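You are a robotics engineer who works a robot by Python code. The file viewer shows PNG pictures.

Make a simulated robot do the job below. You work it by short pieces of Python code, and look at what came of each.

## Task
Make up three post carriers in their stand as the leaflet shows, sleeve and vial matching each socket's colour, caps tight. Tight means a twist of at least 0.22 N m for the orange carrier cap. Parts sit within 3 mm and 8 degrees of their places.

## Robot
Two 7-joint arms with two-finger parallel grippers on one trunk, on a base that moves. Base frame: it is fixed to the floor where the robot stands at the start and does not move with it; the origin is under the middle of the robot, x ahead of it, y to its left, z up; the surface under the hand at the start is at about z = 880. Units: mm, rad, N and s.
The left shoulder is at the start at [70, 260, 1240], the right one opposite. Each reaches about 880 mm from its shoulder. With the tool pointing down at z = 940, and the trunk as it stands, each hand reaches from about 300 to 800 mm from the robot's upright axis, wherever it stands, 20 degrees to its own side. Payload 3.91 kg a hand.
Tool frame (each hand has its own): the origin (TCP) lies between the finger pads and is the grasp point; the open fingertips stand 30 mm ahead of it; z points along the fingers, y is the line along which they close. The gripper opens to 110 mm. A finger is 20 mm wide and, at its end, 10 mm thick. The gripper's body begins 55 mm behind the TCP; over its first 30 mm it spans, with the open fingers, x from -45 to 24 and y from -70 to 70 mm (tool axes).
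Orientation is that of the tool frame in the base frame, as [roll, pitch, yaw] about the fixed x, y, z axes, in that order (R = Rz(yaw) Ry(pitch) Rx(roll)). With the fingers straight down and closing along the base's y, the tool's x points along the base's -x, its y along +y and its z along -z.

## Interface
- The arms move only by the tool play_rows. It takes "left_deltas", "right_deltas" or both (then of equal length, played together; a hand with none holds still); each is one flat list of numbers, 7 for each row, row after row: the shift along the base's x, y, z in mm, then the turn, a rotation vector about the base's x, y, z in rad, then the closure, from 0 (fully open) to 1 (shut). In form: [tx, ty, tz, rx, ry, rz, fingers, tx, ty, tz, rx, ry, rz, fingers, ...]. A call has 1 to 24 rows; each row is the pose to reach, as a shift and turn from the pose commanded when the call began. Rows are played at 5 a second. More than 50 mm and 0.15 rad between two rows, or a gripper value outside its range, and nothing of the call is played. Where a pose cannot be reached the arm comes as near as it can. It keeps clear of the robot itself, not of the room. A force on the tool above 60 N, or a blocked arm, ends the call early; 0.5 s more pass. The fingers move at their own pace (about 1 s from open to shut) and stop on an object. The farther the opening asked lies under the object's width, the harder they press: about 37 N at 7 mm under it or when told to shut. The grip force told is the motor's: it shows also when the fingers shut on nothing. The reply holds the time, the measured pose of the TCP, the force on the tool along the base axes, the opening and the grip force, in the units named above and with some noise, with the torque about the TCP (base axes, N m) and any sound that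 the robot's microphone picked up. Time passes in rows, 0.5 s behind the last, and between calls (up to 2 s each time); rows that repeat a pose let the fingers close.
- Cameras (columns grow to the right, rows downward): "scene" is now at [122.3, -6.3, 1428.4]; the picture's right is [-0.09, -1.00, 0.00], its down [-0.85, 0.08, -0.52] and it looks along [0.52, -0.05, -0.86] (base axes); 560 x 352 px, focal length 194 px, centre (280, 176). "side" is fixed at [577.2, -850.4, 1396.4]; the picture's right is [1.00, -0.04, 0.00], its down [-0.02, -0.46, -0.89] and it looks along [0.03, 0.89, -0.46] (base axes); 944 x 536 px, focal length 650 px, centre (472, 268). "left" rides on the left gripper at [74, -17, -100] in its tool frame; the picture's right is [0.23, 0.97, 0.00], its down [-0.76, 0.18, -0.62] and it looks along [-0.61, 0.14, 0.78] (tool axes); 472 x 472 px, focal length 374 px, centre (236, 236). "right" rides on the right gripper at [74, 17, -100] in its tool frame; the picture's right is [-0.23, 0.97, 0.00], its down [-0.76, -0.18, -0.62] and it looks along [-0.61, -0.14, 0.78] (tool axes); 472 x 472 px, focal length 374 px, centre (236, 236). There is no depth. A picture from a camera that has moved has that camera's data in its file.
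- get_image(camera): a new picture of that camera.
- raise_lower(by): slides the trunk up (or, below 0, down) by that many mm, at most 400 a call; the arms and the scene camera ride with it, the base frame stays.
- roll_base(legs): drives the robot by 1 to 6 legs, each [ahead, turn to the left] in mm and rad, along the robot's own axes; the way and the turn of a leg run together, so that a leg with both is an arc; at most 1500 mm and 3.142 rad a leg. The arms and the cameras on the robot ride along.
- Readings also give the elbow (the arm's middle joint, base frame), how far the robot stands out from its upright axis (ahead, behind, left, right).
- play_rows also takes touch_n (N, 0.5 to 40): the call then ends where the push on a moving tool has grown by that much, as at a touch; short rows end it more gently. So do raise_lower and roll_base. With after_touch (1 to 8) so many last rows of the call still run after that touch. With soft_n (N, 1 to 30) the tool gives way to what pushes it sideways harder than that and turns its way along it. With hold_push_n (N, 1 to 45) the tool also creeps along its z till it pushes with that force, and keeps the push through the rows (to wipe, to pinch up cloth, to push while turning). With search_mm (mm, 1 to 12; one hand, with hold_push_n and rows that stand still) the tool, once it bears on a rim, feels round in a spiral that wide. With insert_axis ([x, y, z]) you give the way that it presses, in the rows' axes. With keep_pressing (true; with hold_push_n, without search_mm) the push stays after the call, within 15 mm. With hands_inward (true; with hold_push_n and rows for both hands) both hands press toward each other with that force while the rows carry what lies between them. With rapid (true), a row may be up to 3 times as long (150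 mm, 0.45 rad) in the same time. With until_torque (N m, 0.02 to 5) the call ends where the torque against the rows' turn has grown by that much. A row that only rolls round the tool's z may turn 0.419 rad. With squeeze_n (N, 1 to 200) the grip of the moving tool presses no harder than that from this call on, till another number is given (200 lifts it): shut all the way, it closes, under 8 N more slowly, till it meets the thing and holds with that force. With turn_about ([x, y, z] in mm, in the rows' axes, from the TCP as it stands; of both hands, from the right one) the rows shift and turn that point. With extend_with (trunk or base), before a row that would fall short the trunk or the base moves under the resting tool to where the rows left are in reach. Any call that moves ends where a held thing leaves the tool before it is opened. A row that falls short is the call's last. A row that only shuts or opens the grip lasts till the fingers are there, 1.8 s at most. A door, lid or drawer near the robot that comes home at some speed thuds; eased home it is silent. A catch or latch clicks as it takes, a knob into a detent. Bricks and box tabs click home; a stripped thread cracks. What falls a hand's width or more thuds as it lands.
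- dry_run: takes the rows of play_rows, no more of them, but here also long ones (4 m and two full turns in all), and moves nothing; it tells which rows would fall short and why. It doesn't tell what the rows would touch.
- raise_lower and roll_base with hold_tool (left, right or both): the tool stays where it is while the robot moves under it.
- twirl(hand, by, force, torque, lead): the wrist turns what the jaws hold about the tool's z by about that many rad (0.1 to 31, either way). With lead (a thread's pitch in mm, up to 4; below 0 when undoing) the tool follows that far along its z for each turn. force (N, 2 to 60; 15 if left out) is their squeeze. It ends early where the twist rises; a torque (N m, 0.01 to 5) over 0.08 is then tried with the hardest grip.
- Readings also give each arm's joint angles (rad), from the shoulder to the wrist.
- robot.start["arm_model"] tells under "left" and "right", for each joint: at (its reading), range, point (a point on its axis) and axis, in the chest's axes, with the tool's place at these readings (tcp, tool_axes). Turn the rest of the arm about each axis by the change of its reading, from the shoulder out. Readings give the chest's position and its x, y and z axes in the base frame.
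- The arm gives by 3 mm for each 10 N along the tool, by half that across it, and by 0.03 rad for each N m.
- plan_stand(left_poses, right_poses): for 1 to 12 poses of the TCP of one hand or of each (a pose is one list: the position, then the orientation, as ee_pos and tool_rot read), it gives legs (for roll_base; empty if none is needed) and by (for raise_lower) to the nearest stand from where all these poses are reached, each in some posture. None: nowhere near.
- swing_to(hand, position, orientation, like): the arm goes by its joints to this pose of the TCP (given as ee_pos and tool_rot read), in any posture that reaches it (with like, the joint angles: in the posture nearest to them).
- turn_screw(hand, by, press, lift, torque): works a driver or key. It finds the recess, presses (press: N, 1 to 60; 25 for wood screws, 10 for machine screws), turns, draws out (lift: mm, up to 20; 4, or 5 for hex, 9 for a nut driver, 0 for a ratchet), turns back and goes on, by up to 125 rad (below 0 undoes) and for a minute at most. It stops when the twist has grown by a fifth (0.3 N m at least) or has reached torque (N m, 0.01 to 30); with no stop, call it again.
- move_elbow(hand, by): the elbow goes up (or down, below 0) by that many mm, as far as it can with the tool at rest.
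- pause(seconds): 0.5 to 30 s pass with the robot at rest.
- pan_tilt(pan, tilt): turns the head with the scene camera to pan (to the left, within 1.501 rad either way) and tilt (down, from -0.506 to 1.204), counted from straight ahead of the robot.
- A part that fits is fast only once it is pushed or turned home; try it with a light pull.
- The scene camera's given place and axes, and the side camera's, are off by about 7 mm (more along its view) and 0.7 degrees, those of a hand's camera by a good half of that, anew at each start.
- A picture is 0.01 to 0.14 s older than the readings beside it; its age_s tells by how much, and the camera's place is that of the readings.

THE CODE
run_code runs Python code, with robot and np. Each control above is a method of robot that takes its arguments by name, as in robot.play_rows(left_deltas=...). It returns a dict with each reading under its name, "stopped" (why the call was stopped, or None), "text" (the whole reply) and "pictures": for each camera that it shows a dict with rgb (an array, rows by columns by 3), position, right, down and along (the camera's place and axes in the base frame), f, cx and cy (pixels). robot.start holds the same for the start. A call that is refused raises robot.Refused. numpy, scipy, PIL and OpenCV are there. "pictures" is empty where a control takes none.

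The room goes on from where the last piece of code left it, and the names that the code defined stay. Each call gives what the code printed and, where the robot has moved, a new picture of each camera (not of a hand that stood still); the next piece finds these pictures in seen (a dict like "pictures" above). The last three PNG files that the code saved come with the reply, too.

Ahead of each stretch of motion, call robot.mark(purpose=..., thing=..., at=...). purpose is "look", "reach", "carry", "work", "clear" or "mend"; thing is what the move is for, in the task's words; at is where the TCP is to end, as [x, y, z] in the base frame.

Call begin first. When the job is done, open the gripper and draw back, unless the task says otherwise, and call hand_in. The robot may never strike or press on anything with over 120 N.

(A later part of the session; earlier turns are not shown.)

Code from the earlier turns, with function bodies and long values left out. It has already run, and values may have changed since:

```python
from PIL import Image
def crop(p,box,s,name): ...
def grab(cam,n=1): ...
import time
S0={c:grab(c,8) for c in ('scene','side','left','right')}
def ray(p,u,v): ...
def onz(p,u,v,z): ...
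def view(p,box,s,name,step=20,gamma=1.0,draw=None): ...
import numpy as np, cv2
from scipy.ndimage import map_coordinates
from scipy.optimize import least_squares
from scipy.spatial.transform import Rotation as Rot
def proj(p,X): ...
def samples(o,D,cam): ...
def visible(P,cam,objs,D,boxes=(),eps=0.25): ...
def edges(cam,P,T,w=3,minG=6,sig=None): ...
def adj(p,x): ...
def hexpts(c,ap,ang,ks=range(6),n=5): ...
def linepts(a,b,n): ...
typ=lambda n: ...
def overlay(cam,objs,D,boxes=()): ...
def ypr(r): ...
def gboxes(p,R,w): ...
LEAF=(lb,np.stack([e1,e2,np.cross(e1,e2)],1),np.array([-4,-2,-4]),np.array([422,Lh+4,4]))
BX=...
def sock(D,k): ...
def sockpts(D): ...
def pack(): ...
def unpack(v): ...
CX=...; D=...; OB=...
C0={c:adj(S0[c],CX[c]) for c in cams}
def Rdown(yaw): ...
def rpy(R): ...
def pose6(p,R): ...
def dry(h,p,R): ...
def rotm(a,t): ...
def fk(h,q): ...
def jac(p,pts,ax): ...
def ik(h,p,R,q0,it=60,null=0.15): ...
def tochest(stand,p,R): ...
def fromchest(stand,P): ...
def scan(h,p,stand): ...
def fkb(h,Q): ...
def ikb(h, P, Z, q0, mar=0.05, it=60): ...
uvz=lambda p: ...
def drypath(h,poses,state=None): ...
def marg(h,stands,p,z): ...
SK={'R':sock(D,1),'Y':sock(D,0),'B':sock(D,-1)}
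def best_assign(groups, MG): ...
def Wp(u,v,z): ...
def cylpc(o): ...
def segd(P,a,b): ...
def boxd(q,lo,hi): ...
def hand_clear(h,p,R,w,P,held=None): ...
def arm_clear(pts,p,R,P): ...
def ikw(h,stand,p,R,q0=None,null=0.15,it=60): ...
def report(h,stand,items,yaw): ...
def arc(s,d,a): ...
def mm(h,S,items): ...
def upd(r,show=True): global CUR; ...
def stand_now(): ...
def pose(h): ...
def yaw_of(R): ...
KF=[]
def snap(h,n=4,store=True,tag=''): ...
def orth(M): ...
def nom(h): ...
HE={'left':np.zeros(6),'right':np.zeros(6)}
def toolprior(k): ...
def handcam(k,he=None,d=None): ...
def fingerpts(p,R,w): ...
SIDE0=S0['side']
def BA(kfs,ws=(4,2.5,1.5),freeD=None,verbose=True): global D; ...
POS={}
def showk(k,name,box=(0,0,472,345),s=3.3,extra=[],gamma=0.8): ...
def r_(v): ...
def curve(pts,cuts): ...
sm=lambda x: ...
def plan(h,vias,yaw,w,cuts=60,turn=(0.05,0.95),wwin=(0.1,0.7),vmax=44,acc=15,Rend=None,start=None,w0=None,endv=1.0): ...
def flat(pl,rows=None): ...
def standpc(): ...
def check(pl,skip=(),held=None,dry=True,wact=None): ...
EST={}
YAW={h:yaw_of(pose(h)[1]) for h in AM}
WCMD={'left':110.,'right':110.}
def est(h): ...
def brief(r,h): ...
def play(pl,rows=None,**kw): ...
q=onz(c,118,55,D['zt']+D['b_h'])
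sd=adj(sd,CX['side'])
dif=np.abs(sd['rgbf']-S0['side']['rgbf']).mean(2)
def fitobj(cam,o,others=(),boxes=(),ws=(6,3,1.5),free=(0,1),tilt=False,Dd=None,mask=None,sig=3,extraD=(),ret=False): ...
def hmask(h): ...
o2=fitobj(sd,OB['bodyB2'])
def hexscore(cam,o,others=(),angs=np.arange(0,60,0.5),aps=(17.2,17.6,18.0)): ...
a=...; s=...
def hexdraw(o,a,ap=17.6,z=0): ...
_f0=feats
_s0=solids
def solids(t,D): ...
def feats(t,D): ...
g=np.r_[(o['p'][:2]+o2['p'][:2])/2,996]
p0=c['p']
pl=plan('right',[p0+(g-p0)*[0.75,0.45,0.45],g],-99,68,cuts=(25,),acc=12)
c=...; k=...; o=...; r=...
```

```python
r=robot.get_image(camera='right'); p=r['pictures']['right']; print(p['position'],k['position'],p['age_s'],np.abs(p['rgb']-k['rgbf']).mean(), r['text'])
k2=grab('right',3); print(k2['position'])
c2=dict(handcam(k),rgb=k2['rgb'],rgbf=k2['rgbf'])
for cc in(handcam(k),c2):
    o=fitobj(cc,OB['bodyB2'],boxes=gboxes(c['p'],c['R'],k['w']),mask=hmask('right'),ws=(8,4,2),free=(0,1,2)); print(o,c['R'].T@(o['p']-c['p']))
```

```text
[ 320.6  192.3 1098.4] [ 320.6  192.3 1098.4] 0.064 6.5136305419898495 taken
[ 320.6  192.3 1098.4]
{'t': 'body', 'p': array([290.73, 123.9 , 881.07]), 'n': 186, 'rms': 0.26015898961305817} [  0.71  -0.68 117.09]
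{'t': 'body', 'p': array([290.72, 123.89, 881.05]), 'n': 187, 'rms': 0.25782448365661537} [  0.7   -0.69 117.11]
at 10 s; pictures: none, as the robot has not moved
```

```python
def BA(kfs,ws=(4,2.5,1.5),freeD=None,verbose=True,fw=2.5,side=True):
    global D
    frames=[SIDE0]+kfs
    on=sorted({n for k in frames for n in k['objs']}); ALL={n:k['objs'][n] for k in frames for n in k['objs']}
    for n in on:
        if n in POS: ALL[n]=dict(ALL[n],p=POS[n].copy())
    dk=freeD or [k for k in D if k not in('s_a','b_ap')]
    nk=len(kfs); o1=18+6*nk; o2=o1+len(dk); oi={n:i for i,n in enumerate(on)}
    def getD(v): d=dict(D); d.update(zip(dk,v[o1:o2])); return d
    def getO(v,n,d): return dict(ALL[n],p=np.r_[v[o2+2*oi[n]:o2+2*oi[n]+2],d['zt']+ALL[n].get('dz',0)])
    def getC(v,i):
        if i==0: return adj(SIDE0,v[:6])
        k=frames[i]; return handcam(k,v[6:12] if k['h']=='left' else v[12:18],v[12+6*i:18+6*i])
    v=np.r_[CX['side'],HE['left'],HE['right'],np.concatenate([k.get('d',np.zeros(6)) for k in kfs]),[D[k] for k in dk],np.concatenate([ALL[n]['p'][:2] for n in on])]
    def pts(n,cam,k,d,v): return sockpts(d) if n=='sock' else fingerpts(cam['p'],cam['R'],k['w']) if n=='fing' else samples(getO(v,n,d),d,cam)
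    pref={'ring':'ring','sleeve':'sl_','cap':'cap','plug':'plug','vial':'v_','body':'b_'}
    sg=np.r_[[5]*3,[.008]*3,([2.5]*3+[.005]*3)*2,([.6]*3+[.0015]*3)*nk]
    for w in ws:
        v0=v.copy(); d=getD(v); M=[]
        for i,k in enumerate(frames):
            cam=getC(v,i); bx=[LEAF]+(gboxes(cam['p'],cam['R'],k['w']) if i else BX)
            obl=[getO(v,n,d) for n in k['objs']]
            if k.get('held') is not None: obl.append(dict(t=k['held']['t'],p=cam['p']+cam['R']@k['held']['p'],R=cam['R']@np.diag([-1,1,-1.])))
            for n in list(k['objs'])+['sock']+(['fing'] if i and k['w']>60 and k.get('held') is None else []):
                P,T=pts(n,cam,k,d,v)
                if ((P-cam['position'])@cam['along']).min()<20: continue
                q,nn,ok,wt=edges(cam,P,T,(max(w,2.5) if n=='fing' else w) if i else 1.5)
                if ok.sum()<6: continue
                if n!='fing': ok&=visible(P,cam,obl,d,bx)
                if i: ok&=hmask(k['h'])(q)
                if n=='sock': ok&=np.repeat([not any(np.linalg.norm(o['p'][:2]-SK[s][:2])<10 for o in obl) for s in'RYB'],30)
                if ok.sum()>5:
                    dep=((P[ok]-cam['position'])@cam['along']); sig=np.hypot(0.8,0.3*cam['f']/dep) if n!='fing' else fw
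                    M.append((i,n,ok,q[ok],nn[ok],wt[ok]/sig))
        for _ in range(3):
            d=getD(v); H=np.zeros((len(v),len(v))); gq=np.zeros(len(v)); Cs=[getC(v,i) for i in range(len(frames))]; Cp={}; tot=[]
            for i,k in enumerate(frames):
                idx=list(range(6)) if i==0 else list(range(6,12) if k['h']=='left' else range(12,18))+list(range(12+6*i,18+6*i))
                Cp[i]=[(j,getC(v+1e-5*np.eye(len(v))[j],i)) for j in idx]
            for i,n,ok,q,nn,wt in M:
                k=frames[i]; f=lambda cam,P:((proj(cam,P[ok])-q)*nn).sum(1)*wt
                P=pts(n,Cs[i],k,d,v)[0]; r0=f(Cs[i],P); cols=[];J=[]
                for j,cam in Cp[i]: cols.append(j); J.append((f(cam,pts(n,cam,k,d,v)[0] if n=='fing' else P)-r0)/1e-5)
                if n!='fing':
                    js=[o1+a for a,kk in enumerate(dk) if kk=='zt' or (kk.startswith(('st_','s_')) if n=='sock' else kk.startswith(pref[ALL[n]['t']]))]+([] if n=='sock' else [o2+2*oi[n],o2+2*oi[n]+1])
                    for j in js:
                        vv=v.copy(); vv[j]+=1e-5; cols.append(j); J.append((f(Cs[i],pts(n,Cs[i],k,getD(vv),vv)[0])-r0)/1e-5)
                J=np.array(J).T; W=1/(1+r0**2/0.35); H[np.ix_(cols,cols)]+=J.T@(J*W[:,None]); gq[cols]+=J.T@(W*r0); tot.append(r0)
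            pw=np.r_[1/sg**2,np.full(len(v)-o1,1/400)]; pm=np.r_[np.zeros(o1),v0[o1:]]
            if 'zt' in dk: j=o1+dk.index('zt'); pw[j]=1/9; pm[j]=880
            H+=np.diag(pw); gq+=pw*(v-pm); v=v-np.linalg.solve(H,gq)
    CX['side']=v[:6]; HE['left']=v[6:12]; HE['right']=v[12:18]; sd_=np.sqrt(np.diag(np.linalg.inv(H)))
    for i,k in enumerate(kfs): k['d']=v[18+6*i:24+6*i]
    D=getD(v)
    for n in on:
        POS[n]=getO(v,n,D)['p']
        if n in OB: OB[n]['p']=POS[n].copy()
    C0['side']=getC(v,0)
    for i,k in zip((1,0,-1),'RYB'): SK[k]=sock(D,i)
    if verbose:
        print('med',np.median(np.abs(np.concatenate(tot))),'side',v[:3],np.degrees(v[3:6]))
        for h,j in(('left',6),('right',12)): print(h,HE[h][:3],np.degrees(HE[h][3:]),'+-',sd_[j:j+3],np.degrees(sd_[j+3:j+6]))
        for k in kfs: print(k['h'],k['tag'],k['d'][:3],np.degrees(k['d'][3:]))
        print({k:round(float(x),2) for k,x in D.items()},np.degrees(D['st_a']))
        print({n:tuple(np.round(OB[n]['p'][:2],1).tolist()) for n in OB})
KF.pop(3)
t=time.time(); BA(KF,ws=(6,3,2,1.5)); print(time.time()-t)
showk(KF[-1],'a.png'); c=handcam(KF[-1]); print(c['R'].T@(OB['bodyB2']['p']-c['p']))
```

```text
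med 0.21490855260343877 side [-1.01 -0.06 -3.92] [0.09 0.38 0.28]
left [ 1.78 -3.12  1.3 ] [-0.02  0.32  0.22] +- [0.39 0.42 0.76] [0.12 0.12 0.13]
right [ 2.23  2.18 -2.06] [ 0.02 -0.3  -0.14] +- [0.22 0.21 0.44] [0.06 0.06 0.1 ]
left start [-0.36 -0.2  -0.18] [ 0.01  0.03 -0.01]
right start [ 0.12  0.21 -0.04] [ 0.04 -0.07  0.  ]
right  [-0.29 -0.83  0.04] [-0.05 -0.08 -0.03]
right hover bodyB [0.36 0.09 0.38] [-0.01 -0.06  0.03]
right at bodyB [ 0.19  0.73 -0.12] [ 0.09  0.01 -0.  ]
{'ring_ri': 21.42, 'ring_ro': 29.45, 'ring_h': 12.07, 'sl_ri': 21.46, 'sl_ro': 25.97, 'sl_h': 59.92, 'cap_r': 27.05, 'cap_h': 30.88, 'plug_r': 14.72, 'plug_h': 17.48, 'v_r': 14.65, 'v_rc': 14.87, 'v_h': 93.84, 'v_ch': 14.29, 'b_rf': 27.96, 'b_z1': 13.34, 'b_z2': 19.74, 'b_ri': 15.64, 'b_ro': 20.97, 'b_h': 122.5, 'zt': 879.65, 'st_h': 20.4, 's_ap': 18.62, 'st_x': 527.43, 'st_y': -233.58, 'st_a': 0.37, 'st_d': 94.81, 's_a': 0.52, 'b_ap': 17.6, 'b_rt': 19.9} 21.020071418000413
{'bodyA': (240.4, 266.2), 'bodyC': (718.2, -222.5), 'capA': (346.8, -22.3), 'capB': (806.2, -87.4), 'capC': (604.7, 368.9), 'plugA': (364.5, -171.0), 'plugB': (291.4, 178.5), 'plugC': (672.2, 468.0), 'r1': (666.1, 103.6), 'r2': (669.8, 254.2), 'r3': (796.6, 297.5), 'r4': (760.5, 410.4), 'r5': (851.3, 141.2), 'r6': (758.0, 2.4), 'slB': (632.5, -149.4), 'slG': (871.5, 16.5), 'slR': (713.6, -105.6), 'slY': (630.8, -256.9), 'vB': (445.1, -355.9), 'vG': (744.7, 163.7), 'vR': (362.4, -103.7), 'vY': (404.6, -266.2), 'bodyB2': (290.9, 124.5)}
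14.11658263206482
[  0.43  -0.68 118.39]
at 10 s; pictures: a.png
```

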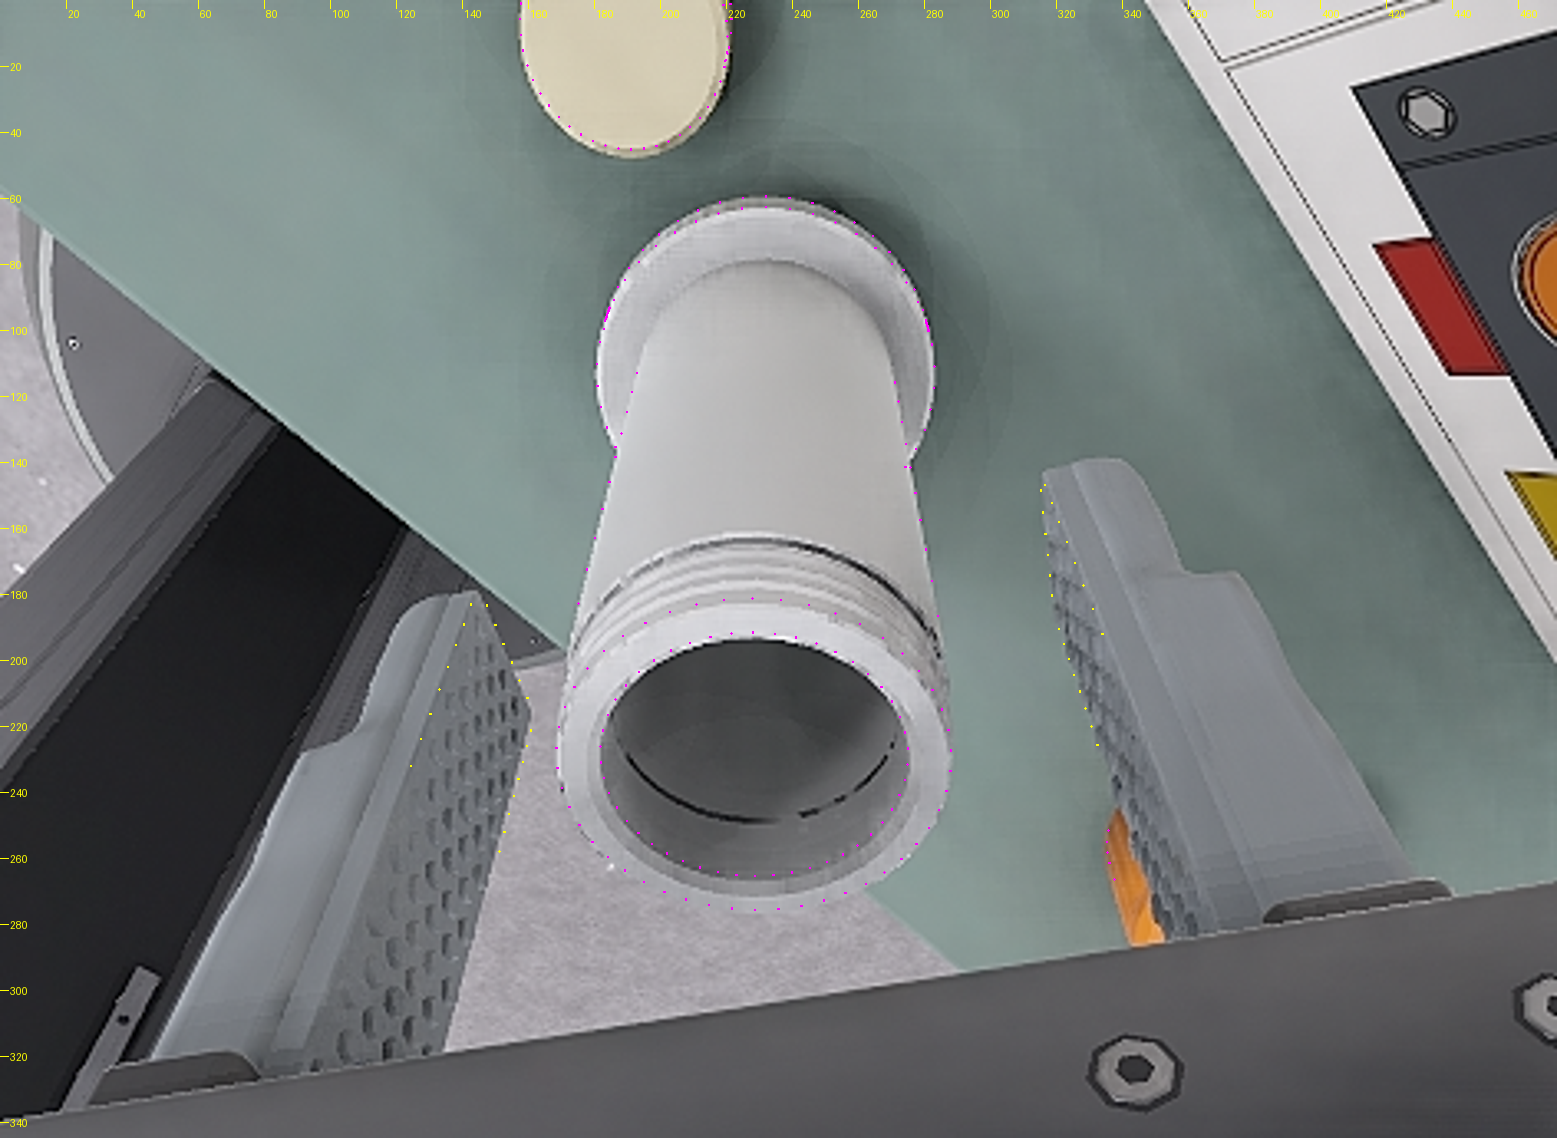

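```python
def still(h,ws,dp=None):
    p0,R0=est(h); return dict(h=h,p0=p0,R0=R0,rows=[(p0+(0 if dp is None else np.array(dp)),R0,w) for w in ws],yaw=YAW[h])
def loc(h,k=None):
    k=k or KF[-1]; c=handcam(k); EST[h]=(c['p'],c['R']); return c
c=loc('right'); yaw_g=yaw_of(c['R']); print(yaw_g)
hover=np.r_[SK['Y'][:2],900+20+118.4]
pl=plan('right',[c['p']+[0,0,85],hover+[0,0,45],hover],yaw_g-65,34,cuts=((70,90),(80,40)),turn=(0.1,0.9),w0=34)
ok=check(pl,skip=('bodyB2',),held=(28,-5,119),wact=42)
if ok>8:
    r=play(still('right',[34]))
    if 38<r['right_width']<44:
        robot.mark(purpose='carry',thing='carrier body',at=(hover-[0,0,31]).tolist())
        r=play(pl); HELD=OB.pop('bodyB2')
        k=snap('right',4,tag='hover Y'); showk(k,'a.png')
```

```text
-99.12174279341627
rows 16 L 508 jmargin 0.17 q7 -0.59..-0.26 n 50 | clear {'plugB': (12, 'held', 0), 'stand': (19, 'held', 49), 'vR': (24, 'held', 27), 'leaf': (40, 'held', 29)}
every row is in reach
t 10.9 stopped: None | p [291.  123.6 998. ] yaw -99.2 tilt [-0.12  0.19] w 40.9 grip 26.3 F [-0.1, -0.1, -0.7] T [0.01, -0.04, 0.0] q [ 1.65  0.01 -2.05  2.04 -1.1  -0.14 -0.52] chest z 1355.4
{'left_mean force': [-0.13, 0.02, -0.16], 'right_mean force': [-0.27, -0.17, 0.28], "right joints allow a turn about the tool's z of": [3.491, -2.443]}
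   aim err [-0.88 -0.06 -0.03]
t 14.5 stopped: None | p [ 530.  -234.2 1037.4] yaw -163.8 tilt [ 0.14 -0.29] w 40.7 grip 36.1 F [0.3, -0.4, -0.8] T [0.02, 0.0, 0.0] q [ 1.86  1.16 -2.22  1.96 -1.18 -0.04 -0.61] chest z 1363.3
{"right joints allow a turn about the tool's z of": [3.491, -2.443]}
   aim err [ 2.57 -0.62 -1.  ]
right cam in tool [  73.29   16.04 -101.24] [-606.74 -141.93  782.21] [-226.98  973.92    0.62]
at 15 s; pictures: scene, right, side, a.png
```

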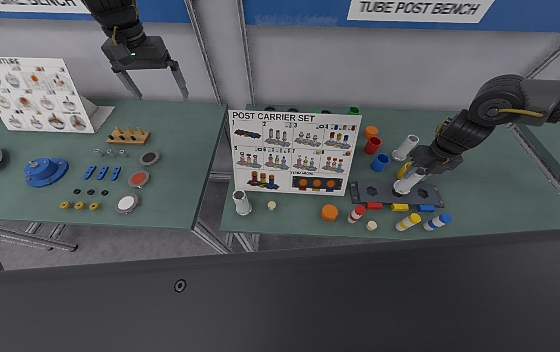

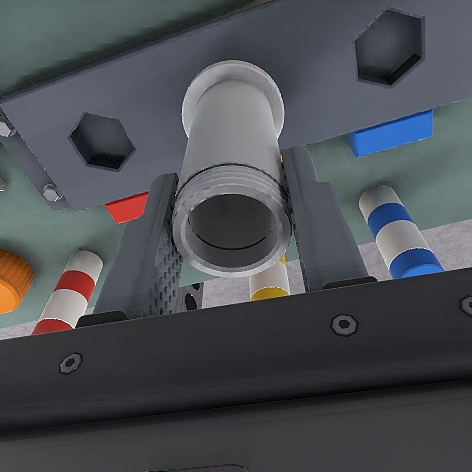

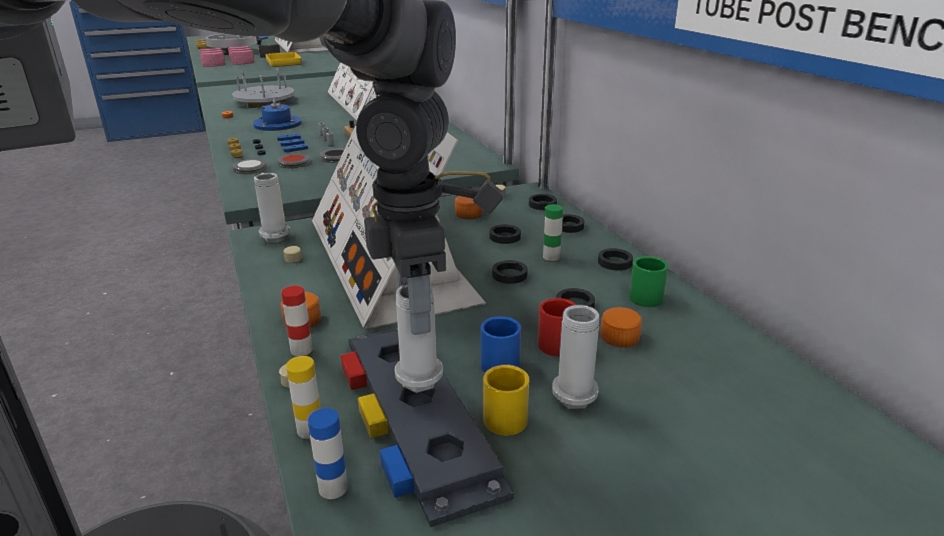

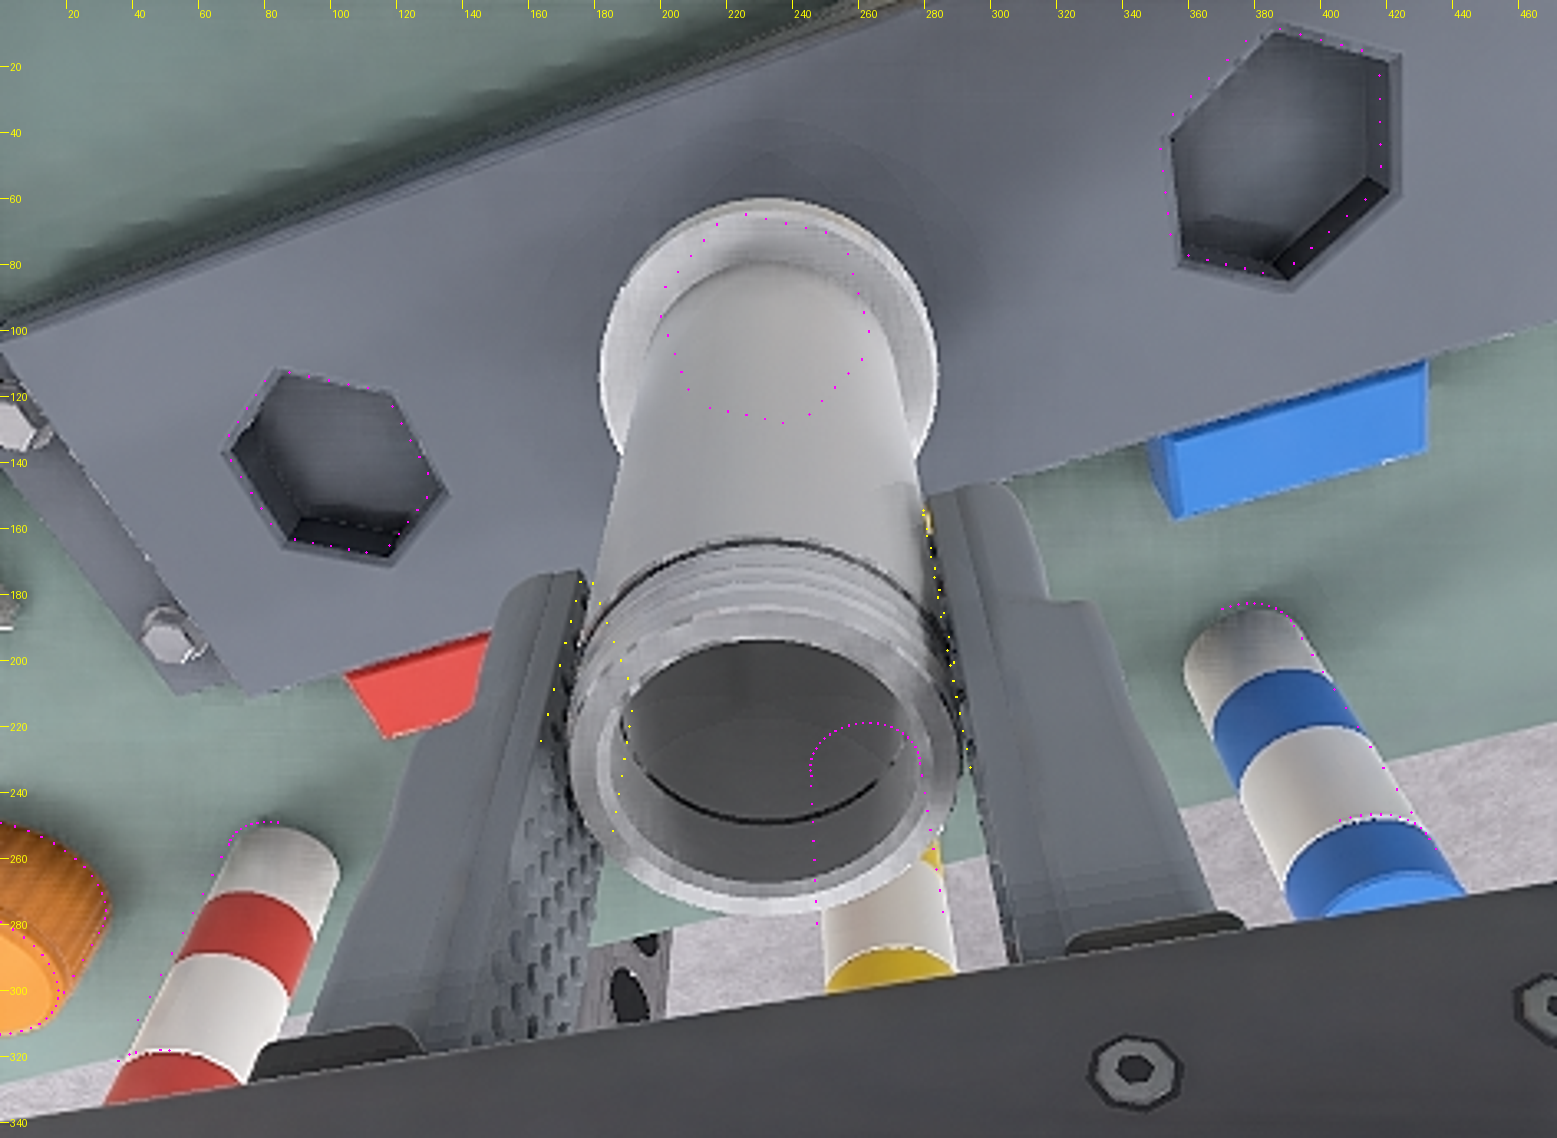

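```python
D.update(s_ao=19.4,s_ai=18.0,s_ch=1.4)
def sockpts2(D,which=(1,0,-1)):
    r=[]
    for k in which: r+=[hexpts(sock(D,k),D['s_ao'],D['st_a']+D['s_a']),hexpts(sock(D,k)-[0,0,D['s_ch']],D['s_ai'],D['st_a']+D['s_a'])]
    return np.vstack([a for a,b in r]),np.vstack([b for a,b in r])
def heldobj(cam,t,ptool): return dict(t=t,p=cam['p']+cam['R']@np.array(ptool,float),R=cam['R']@np.diag([-1,1,-1.]),B=cam['R'])
def fitstand(cam,which,held,w_,ws=(5,2,1.2),keys=('st_x','st_y','st_a','st_h'),Dd=None):
    Dd=dict(Dd or D); v=np.zeros(len(keys)); mk=lambda v:{**Dd,**{kk:Dd[kk]+v[i] for i,kk in enumerate(keys)}}
    sg=np.array([{'st_a':0.01,'st_h':1.5,'s_ch':0.3,'st_d':0.3}.get(kk,3) for kk in keys])
    for it,w in enumerate(ws):
        d=mk(v); P,T=sockpts2(d,which); q,nn,ok,wt=edges(cam,P,T,w,minG=4); ok&=visible(P,cam,held,d,gboxes(cam['p'],cam['R'],w_))
        s=least_squares(lambda v:np.r_[((proj(cam,sockpts2(mk(v),which)[0][ok])-q[ok])*nn[ok]).sum(1)*wt[ok]/0.7,v/sg],v,loss='soft_l1',f_scale=0.7); v=s.x
    d=mk(v); print('stand fit n',ok.sum(),'med',np.median(np.abs(s.fun[:ok.sum()])*0.7).round(2),{kk:round(float(v[i]),3) for i,kk in enumerate(keys)}); return d
c=handcam(k); bx=gboxes(c['p'],c['R'],k['w'])
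ho=fitobj(c,heldobj(c,'body',[0.5,0,118]),boxes=bx,mask=hmask('right'),ws=(5,2.5,1.5),free=(0,1,2),tilt=True); print('held in tool',c['R'].T@(ho['p']-c['p']),'axis',np.degrees(ho['R'][:2,2]),ho['n'],ho['rms'])
ho2=fitobj(c,heldobj(c,'body',[0.5,0,118]),boxes=bx,mask=hmask('right'),ws=(5,2.5,1.5),free=(0,1,2),extraD=('b_h','b_rt','b_ri','b_ro')); print('held in tool',c['R'].T@(ho2['p']-c['p']),ho2['n'],ho2['rms'],ho2['D'])
# coarse start from hand-picked socket centres
cR=onz(c,101.5,141.5,900); cB=onz(c,389.5,47.5,900); print(cR,cB,SK['R'],SK['B'],np.linalg.norm(cR-cB))
D1=dict(D); D1['st_x'],D1['st_y']=(cR+cB)[:2]/2; D1['st_a']=np.arctan2(-(cR-cB)[0],(cR-cB)[1]); D1['st_h']=D['st_h']+(1-190/np.linalg.norm(cR-cB))*238; D1['st_d']=95
cR=onz(c,101.5,141.5,D['zt']+D1['st_h']); cB=onz(c,389.5,47.5,D['zt']+D1['st_h']); D1['st_x'],D1['st_y']=(cR+cB)[:2]/2
d=fitstand(c,(1,-1),[ho],k['w'],ws=(1.5,1.2,1.2),keys=('st_x','st_y','st_a','st_h','s_ao','s_ai','s_ch'),Dd=D1)
print(sock(d,0),np.degrees(d['st_a']),d['s_ao'],d['s_ai'],d['s_ch'],'foot',ho['p'],ho2['p'],'tcp',c['p'],yaw_of(c['R']))
view(c,(40,0,450,290),3.8,'a.png',gamma=0.8,draw=[(sockpts2(d)[0],(255,0,255))]+overlay(c,[ho],D,bx))
sd=adj(grab('side',6),CX['side'])
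os_=fitobj(sd,dict(t='body',p=ho['p']),boxes=bx,free=(0,2),ws=(2.5,1.5)); print(os_)
a,s=hexscore(sd,os_); print([(a[x.argmax()],x.max().round(1)) for x in s]); print(s[1,::6])
view(sd,(388,352,452,412),20,'b.png',gamma=0.7,step=5,draw=[hexdraw(os_,a[s.max(0).argmax()])]+overlay(sd,[os_],D))
oA=fitobj(sd,OB['bodyA'],ws=(2,1.5)); a,s=hexscore(sd,oA); print(oA,[(a[x.argmax()],x.max().round(1)) for x in s]); print(s[1,::6])
view(sd,(252,218,296,250),30,'c.png',gamma=0.7,step=5,draw=[hexdraw(oA,a[s.max(0).argmax()])]+overlay(sd,[oA],D))
```

```text
held in tool [  0.27  -0.2  117.44] axis [-0.08  0.23] 176 0.1073966303902434
held in tool [  0.32  -0.13 117.17] 176 0.12057648360853433 {'b_h': 122.37, 'b_rt': 19.69, 'b_ri': 15.67, 'b_ro': 20.93}
[ 493.47 -146.11  900.  ] [ 561.75 -324.56  900.  ] [ 493.43 -145.08  900.05] [ 561.44 -322.08  900.05] 191.07219892234747
stand fit n 107 med 0.37 {'st_x': 0.107, 'st_y': -0.24, 'st_a': 0.001, 'st_h': 0.177, 's_ao': -0.246, 's_ai': -0.047, 's_ch': -0.824}
[ 528.18 -235.55  901.56] 21.007868440918422 19.153864539406868 17.952747714833478 0.5759864817200053 foot [ 530.15 -234.31  920.46] [ 530.22 -234.36  920.73] tcp [ 529.74 -234.02 1037.9 ] -163.82281542935252
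{'t': 'body', 'p': array([ 531.03, -234.31,  921.21]), 'n': 121, 'rms': 0.14085004257124448}
[(np.float64(17.5), np.float64(38.7)), (np.float64(21.5), np.float64(42.6)), (np.float64(22.0), np.float64(43.4))]
[29.45 30.39 32.93 34.5  37.55 39.59 41.1  42.57 42.36 40.85 37.89 35.51 31.14 29.05 27.01 26.05 26.22 26.62 26.57 27.53]
{'t': 'body', 'p': array([240.37, 265.94, 879.65]), 'n': 196, 'rms': 0.2966856774246297} [(np.float64(59.5), np.float64(10.2)), (np.float64(56.5), np.float64(10.7)), (np.float64(55.0), np.float64(10.9))]
[10.56 10.25  9.91  9.58  9.3   9.1   8.96  8.87  8.84  8.88  8.97  9.11  9.23  9.27  9.06  8.82  9.78 10.15 10.65 10.73]
at 15 s; pictures: a.png, b.png, c.png
```

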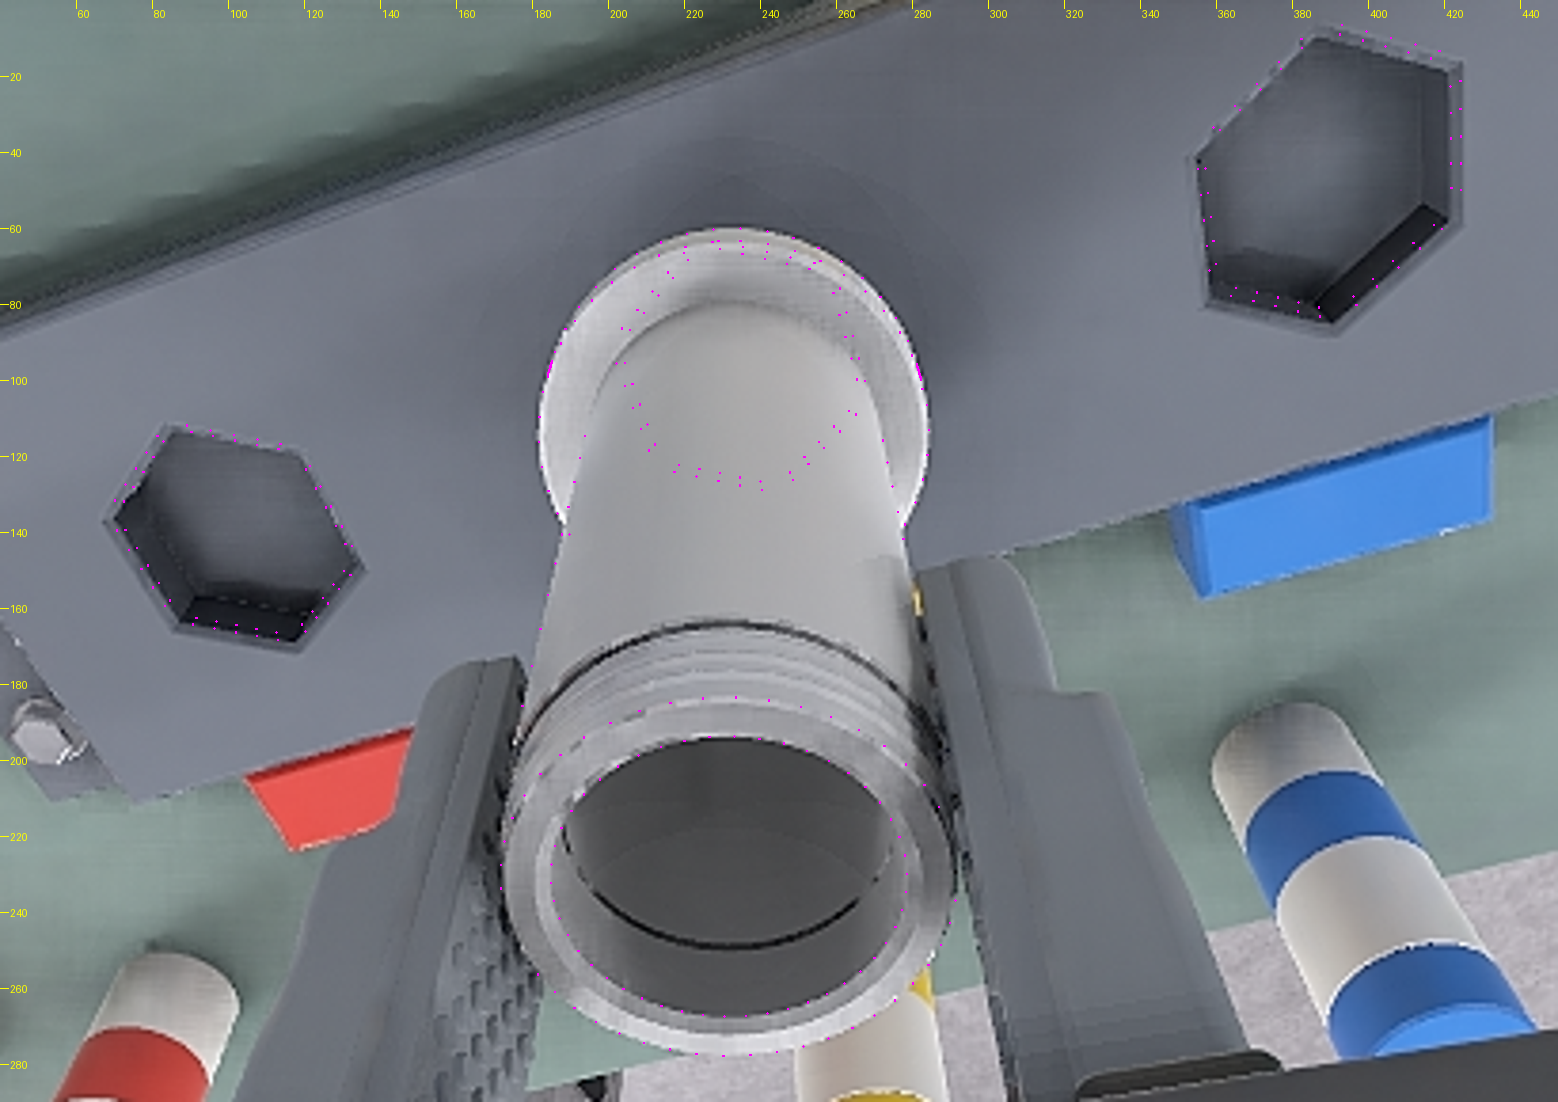

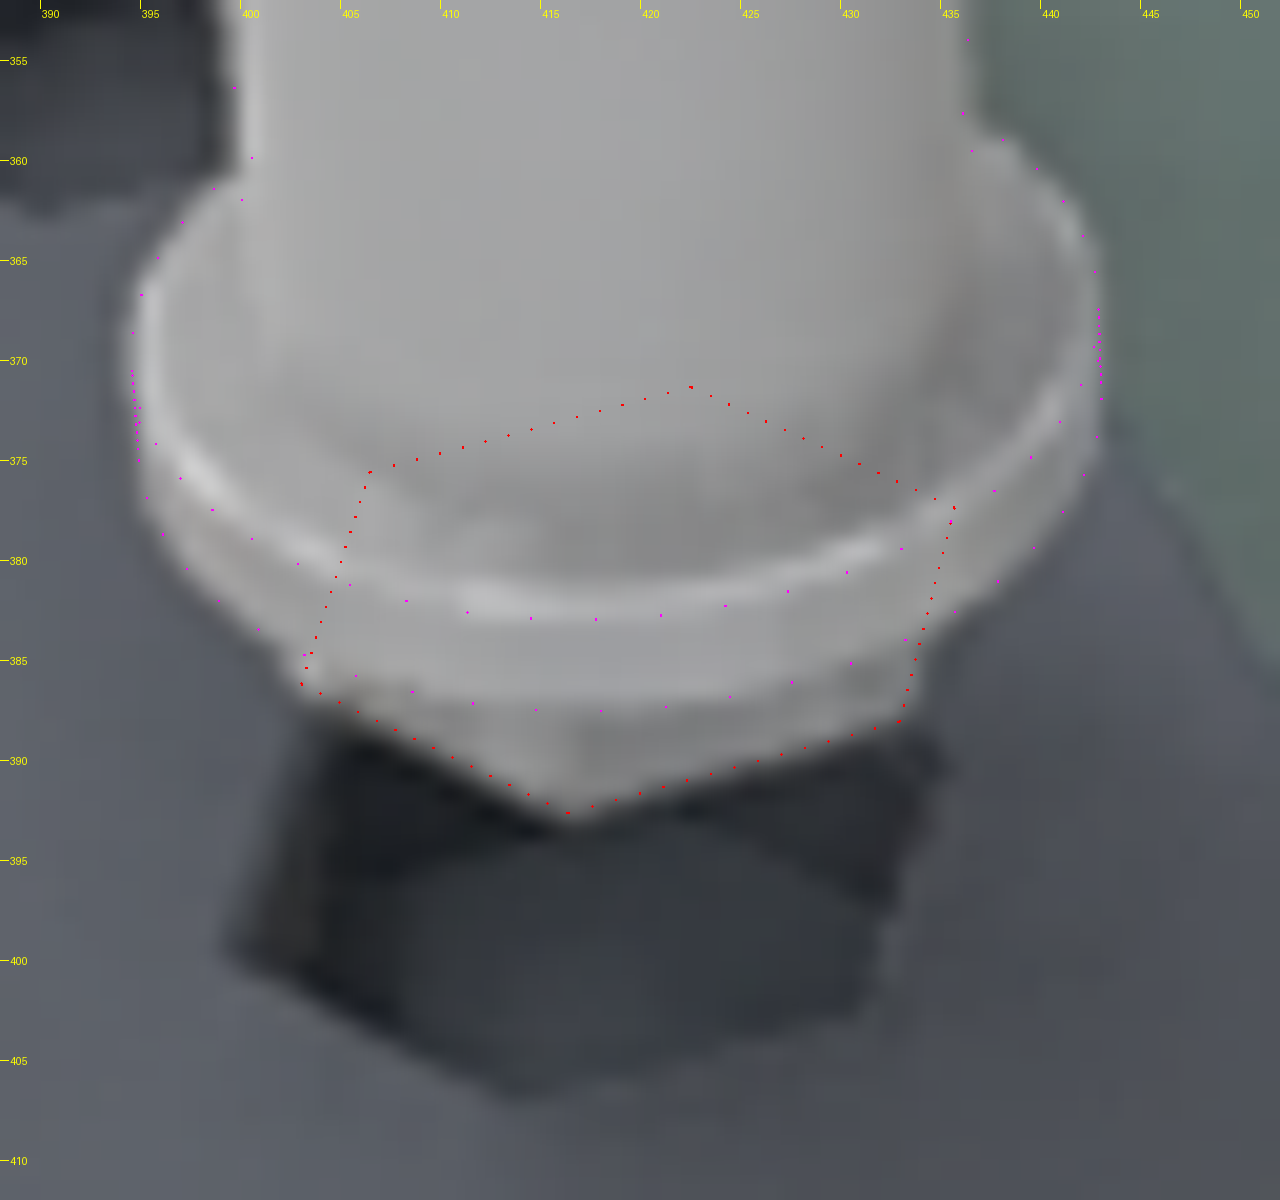

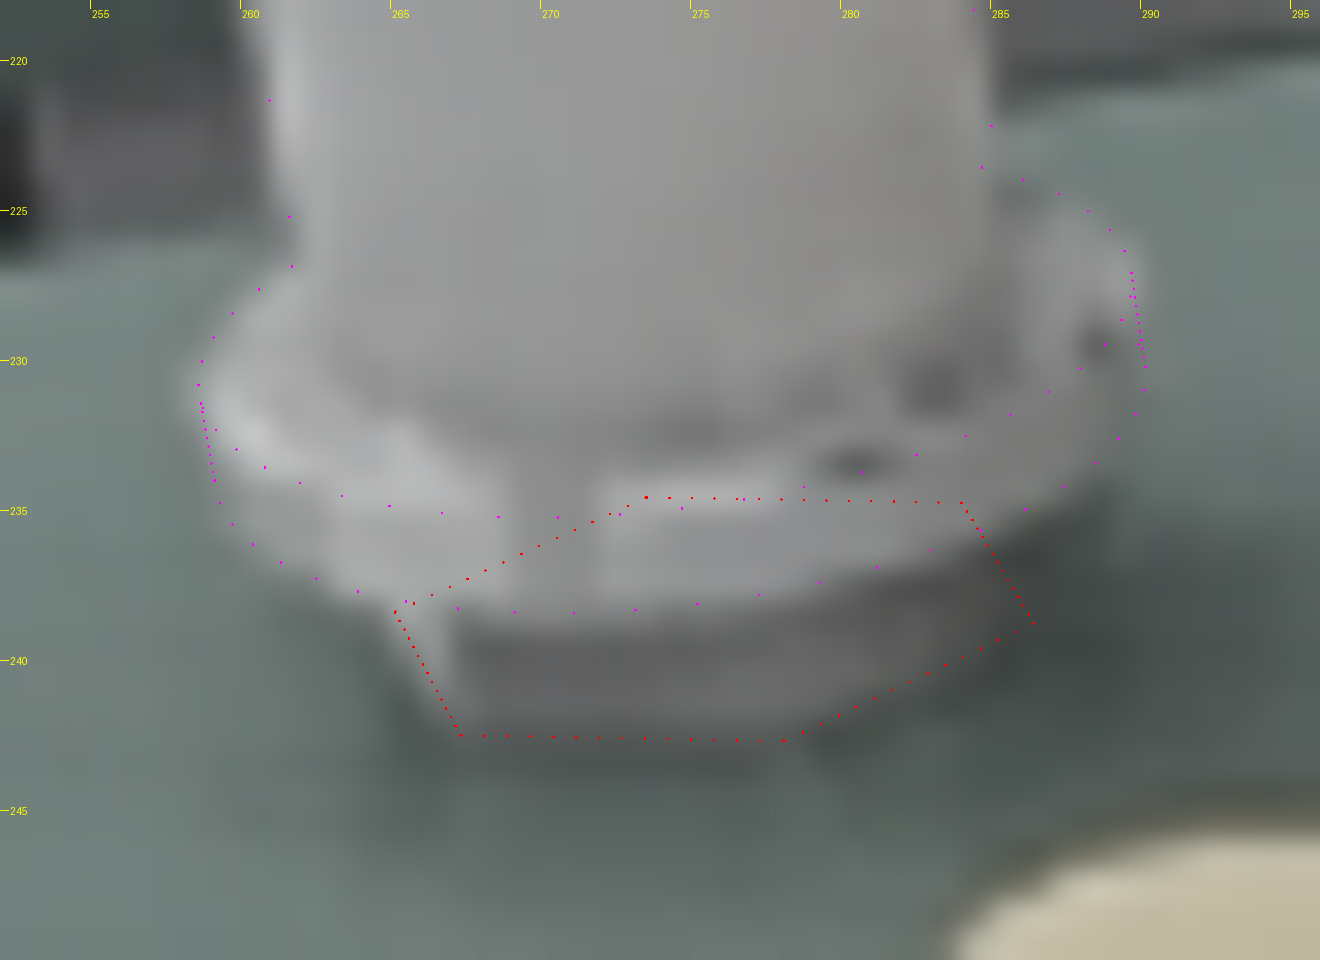

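```python
cv_={(1,'o'):[(103,521),(167,421),(302,450),(368,568),(299,653),(173,633)],(1,'i'):[(113,519),(172,430),(298,456),(361,566),(297,642),(180,624)],
(-1,'o'):[(1187,157),(1314,24),(1464,62),(1461,226),(1335,336),(1202,306)],(-1,'i'):[(1197,160),(1316,38),(1451,73),(1449,219),(1333,323),(1211,297)]}
keys=('st_x','st_y','st_a','st_h','s_ao','s_ai','s_ch'); D['st_d']=95
def r_(v):
    d={**D,**dict(zip(keys,v))}; r=[]
    for (kk,io),uv in cv_.items():
        uv=np.array(uv)/3.8+[40,0]; a=d['st_a']+np.arange(6)*np.pi/3; R_=(d['s_ao'] if io=='o' else d['s_ai'])/np.cos(np.pi/6)
        q=proj(c,sock(d,kk)+np.c_[R_*np.cos(a),R_*np.sin(a),0*a-(0 if io=='o' else d['s_ch'])])
        j=np.linalg.norm(uv[:,None]-q[None],axis=2).argmin(1); r+=list((q[j]-uv).ravel())
    return np.r_[r,(d['s_ch']-1.5)/0.5]
s=least_squares(r_,[D[kk] for kk in keys]); d={**D,**dict(zip(keys,s.x))}; print(s.x,np.degrees(s.x[2]),np.abs(s.fun).mean(),np.abs(s.fun).max())
d=fitstand(c,(1,-1),[ho],k['w'],ws=(1.2,1.2),keys=keys,Dd=d)
print(sock(d,0),np.degrees(d['st_a']),d['s_ao'],d['s_ai'],d['s_ch'],'foot',ho['p'])
view(c,(40,0,450,190),3.9,'a.png',gamma=0.7,draw=[(sockpts2(d)[0],(255,0,255))])
```

```text
[ 526.66 -235.52    0.36   21.73   20.06   18.52    1.14] 20.908505034777896 0.3500954100532481 0.8130370453881994
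stand fit n 119 med 0.13 {'st_x': -0.068, 'st_y': 0.05, 'st_a': -0.0, 'st_h': 0.221, 's_ao': 0.127, 's_ai': 0.084, 's_ch': 0.174}
[ 526.59 -235.47  901.6 ] 20.900054608575758 20.190064064704657 18.60312397211539 1.3151798540916093 foot [ 530.15 -234.31  920.46]
at 15 s; pictures: a.png
```

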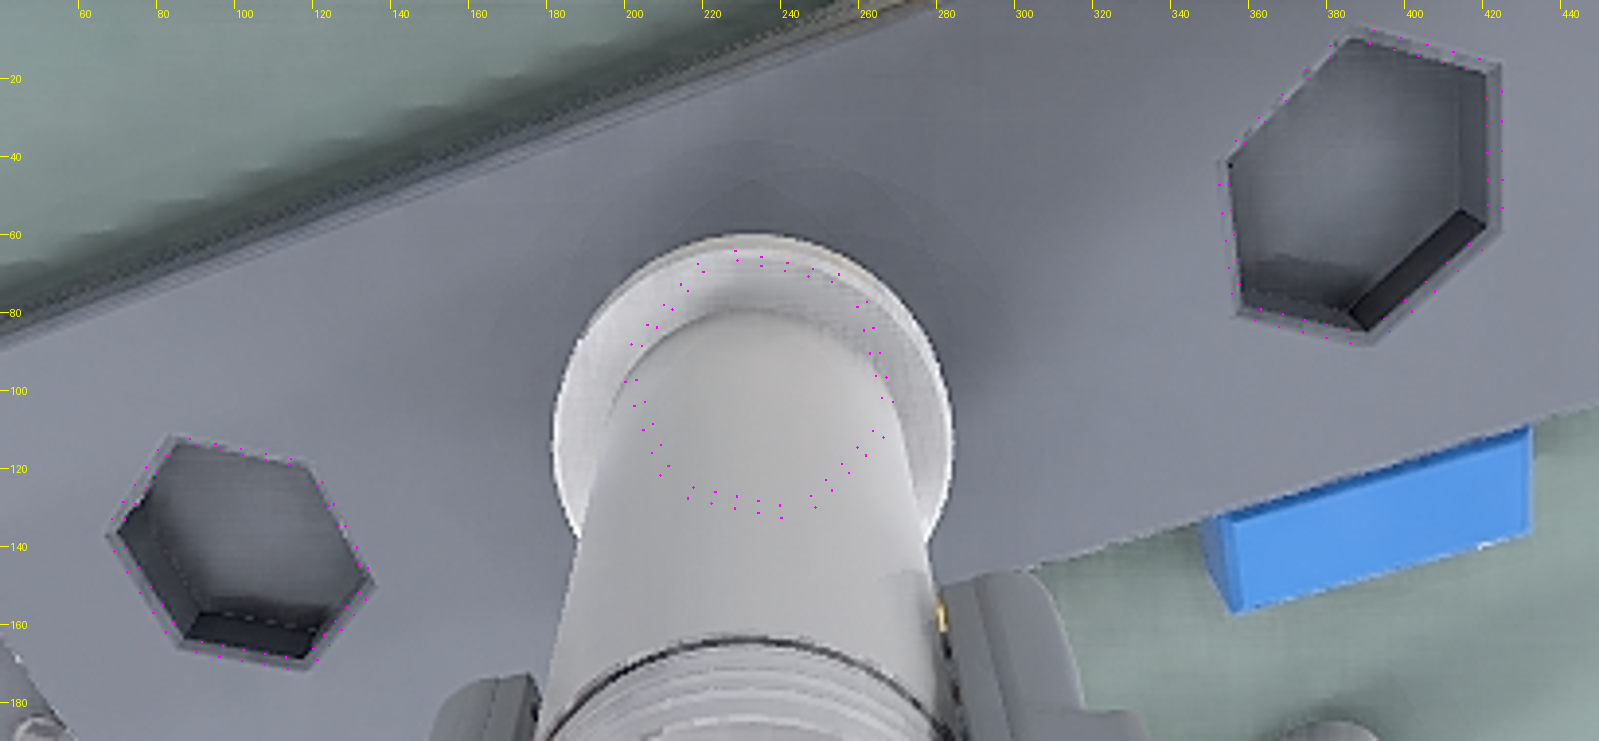

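```python
D.update(s_ao=20.15,s_ai=18.6,s_ch=1.4,b_ap=18.0)
def descend(h,dxy,zs,dyaw=0,nlat=2,Rfix=None,pivot=None,w=None,**kw):
    p0,R0=est(h); rows=[]
    rv=np.array([0,0,np.radians(dyaw)])+(0 if Rfix is None else Rfix)
    for i,z in enumerate(zs):
        f=float(sm((i+1.3)/(nlat+0.3))); Rr=Rot.from_rotvec(rv*f).as_matrix(); dp=np.r_[np.array(dxy[:2])*f,-z]
        if pivot is not None: a=np.array(pivot)-p0; dp=dp+a-Rr@a
        rows.append((p0+dp,Rr@R0,WCMD[h] if w is None else (w[i] if np.ndim(w) else w)))
    return play(dict(h=h,p0=p0,R0=R0,rows=rows,yaw=YAW[h]+dyaw),**kw)
loc('right'); dxy=sock(d,0)-ho['p']; STD=dict(d)
r=descend('right',dxy,[4,9,14,18,22,26,29,31,33,34.5,36],dyaw=-0.8,touch_n=5)
k=snap('right',3,tag='seated Y',store=False); c=handcam(k); bx=gboxes(c['p'],c['R'],k['w'])
ho=fitobj(c,heldobj(c,'body',[0.3,0,117.4]),boxes=bx,mask=hmask('right'),ws=(4,2,1.5),free=(0,1,2),tilt=True); print('held in tool',c['R'].T@(ho['p']-c['p']),'axis',np.degrees(ho['R'][:2,2]),ho['p'])
sd=adj(grab('side',3),CX['side']); view(sd,(370,330,480,440),10,'a.png',gamma=0.7,step=10)
```

```text
t 17.1 stopped: stopped in row 10 (right hand): the force on the tool changed by as much as was asked; the commanded pose now lies on the row's line, as far along as the tool got | p [ 524.9 -235.7 1007.5] yaw -165.0 tilt [ 0.72 -0.26] w 40.7 grip 36.1 F [1.1, -0.6, -1.3] T [0.03, -0.1, -0.02] q [ 1.74  1.17 -2.15  1.96 -1.16 -0.1  -0.6 ] chest z 1359.2
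{"right joints allow a turn about the tool's z of": [3.491, -2.443], 'stopped in row 10 (right hand)': "the force on the tool changed by as much as was asked; the commanded pose now lies on the row's line, as far along as the tool got"}
   aim err [-1.29 -0.53  5.6 ]
right cam in tool [ 73.86  16.26 -99.37] [-607.31 -141.62  781.81] [-226.53  973.94    0.5 ]
held in tool [  0.26  -0.18 117.42] axis [-0.64  0.21] [ 526.51 -235.81  889.67]
at 17 s; pictures: scene, right, side, a.png
```

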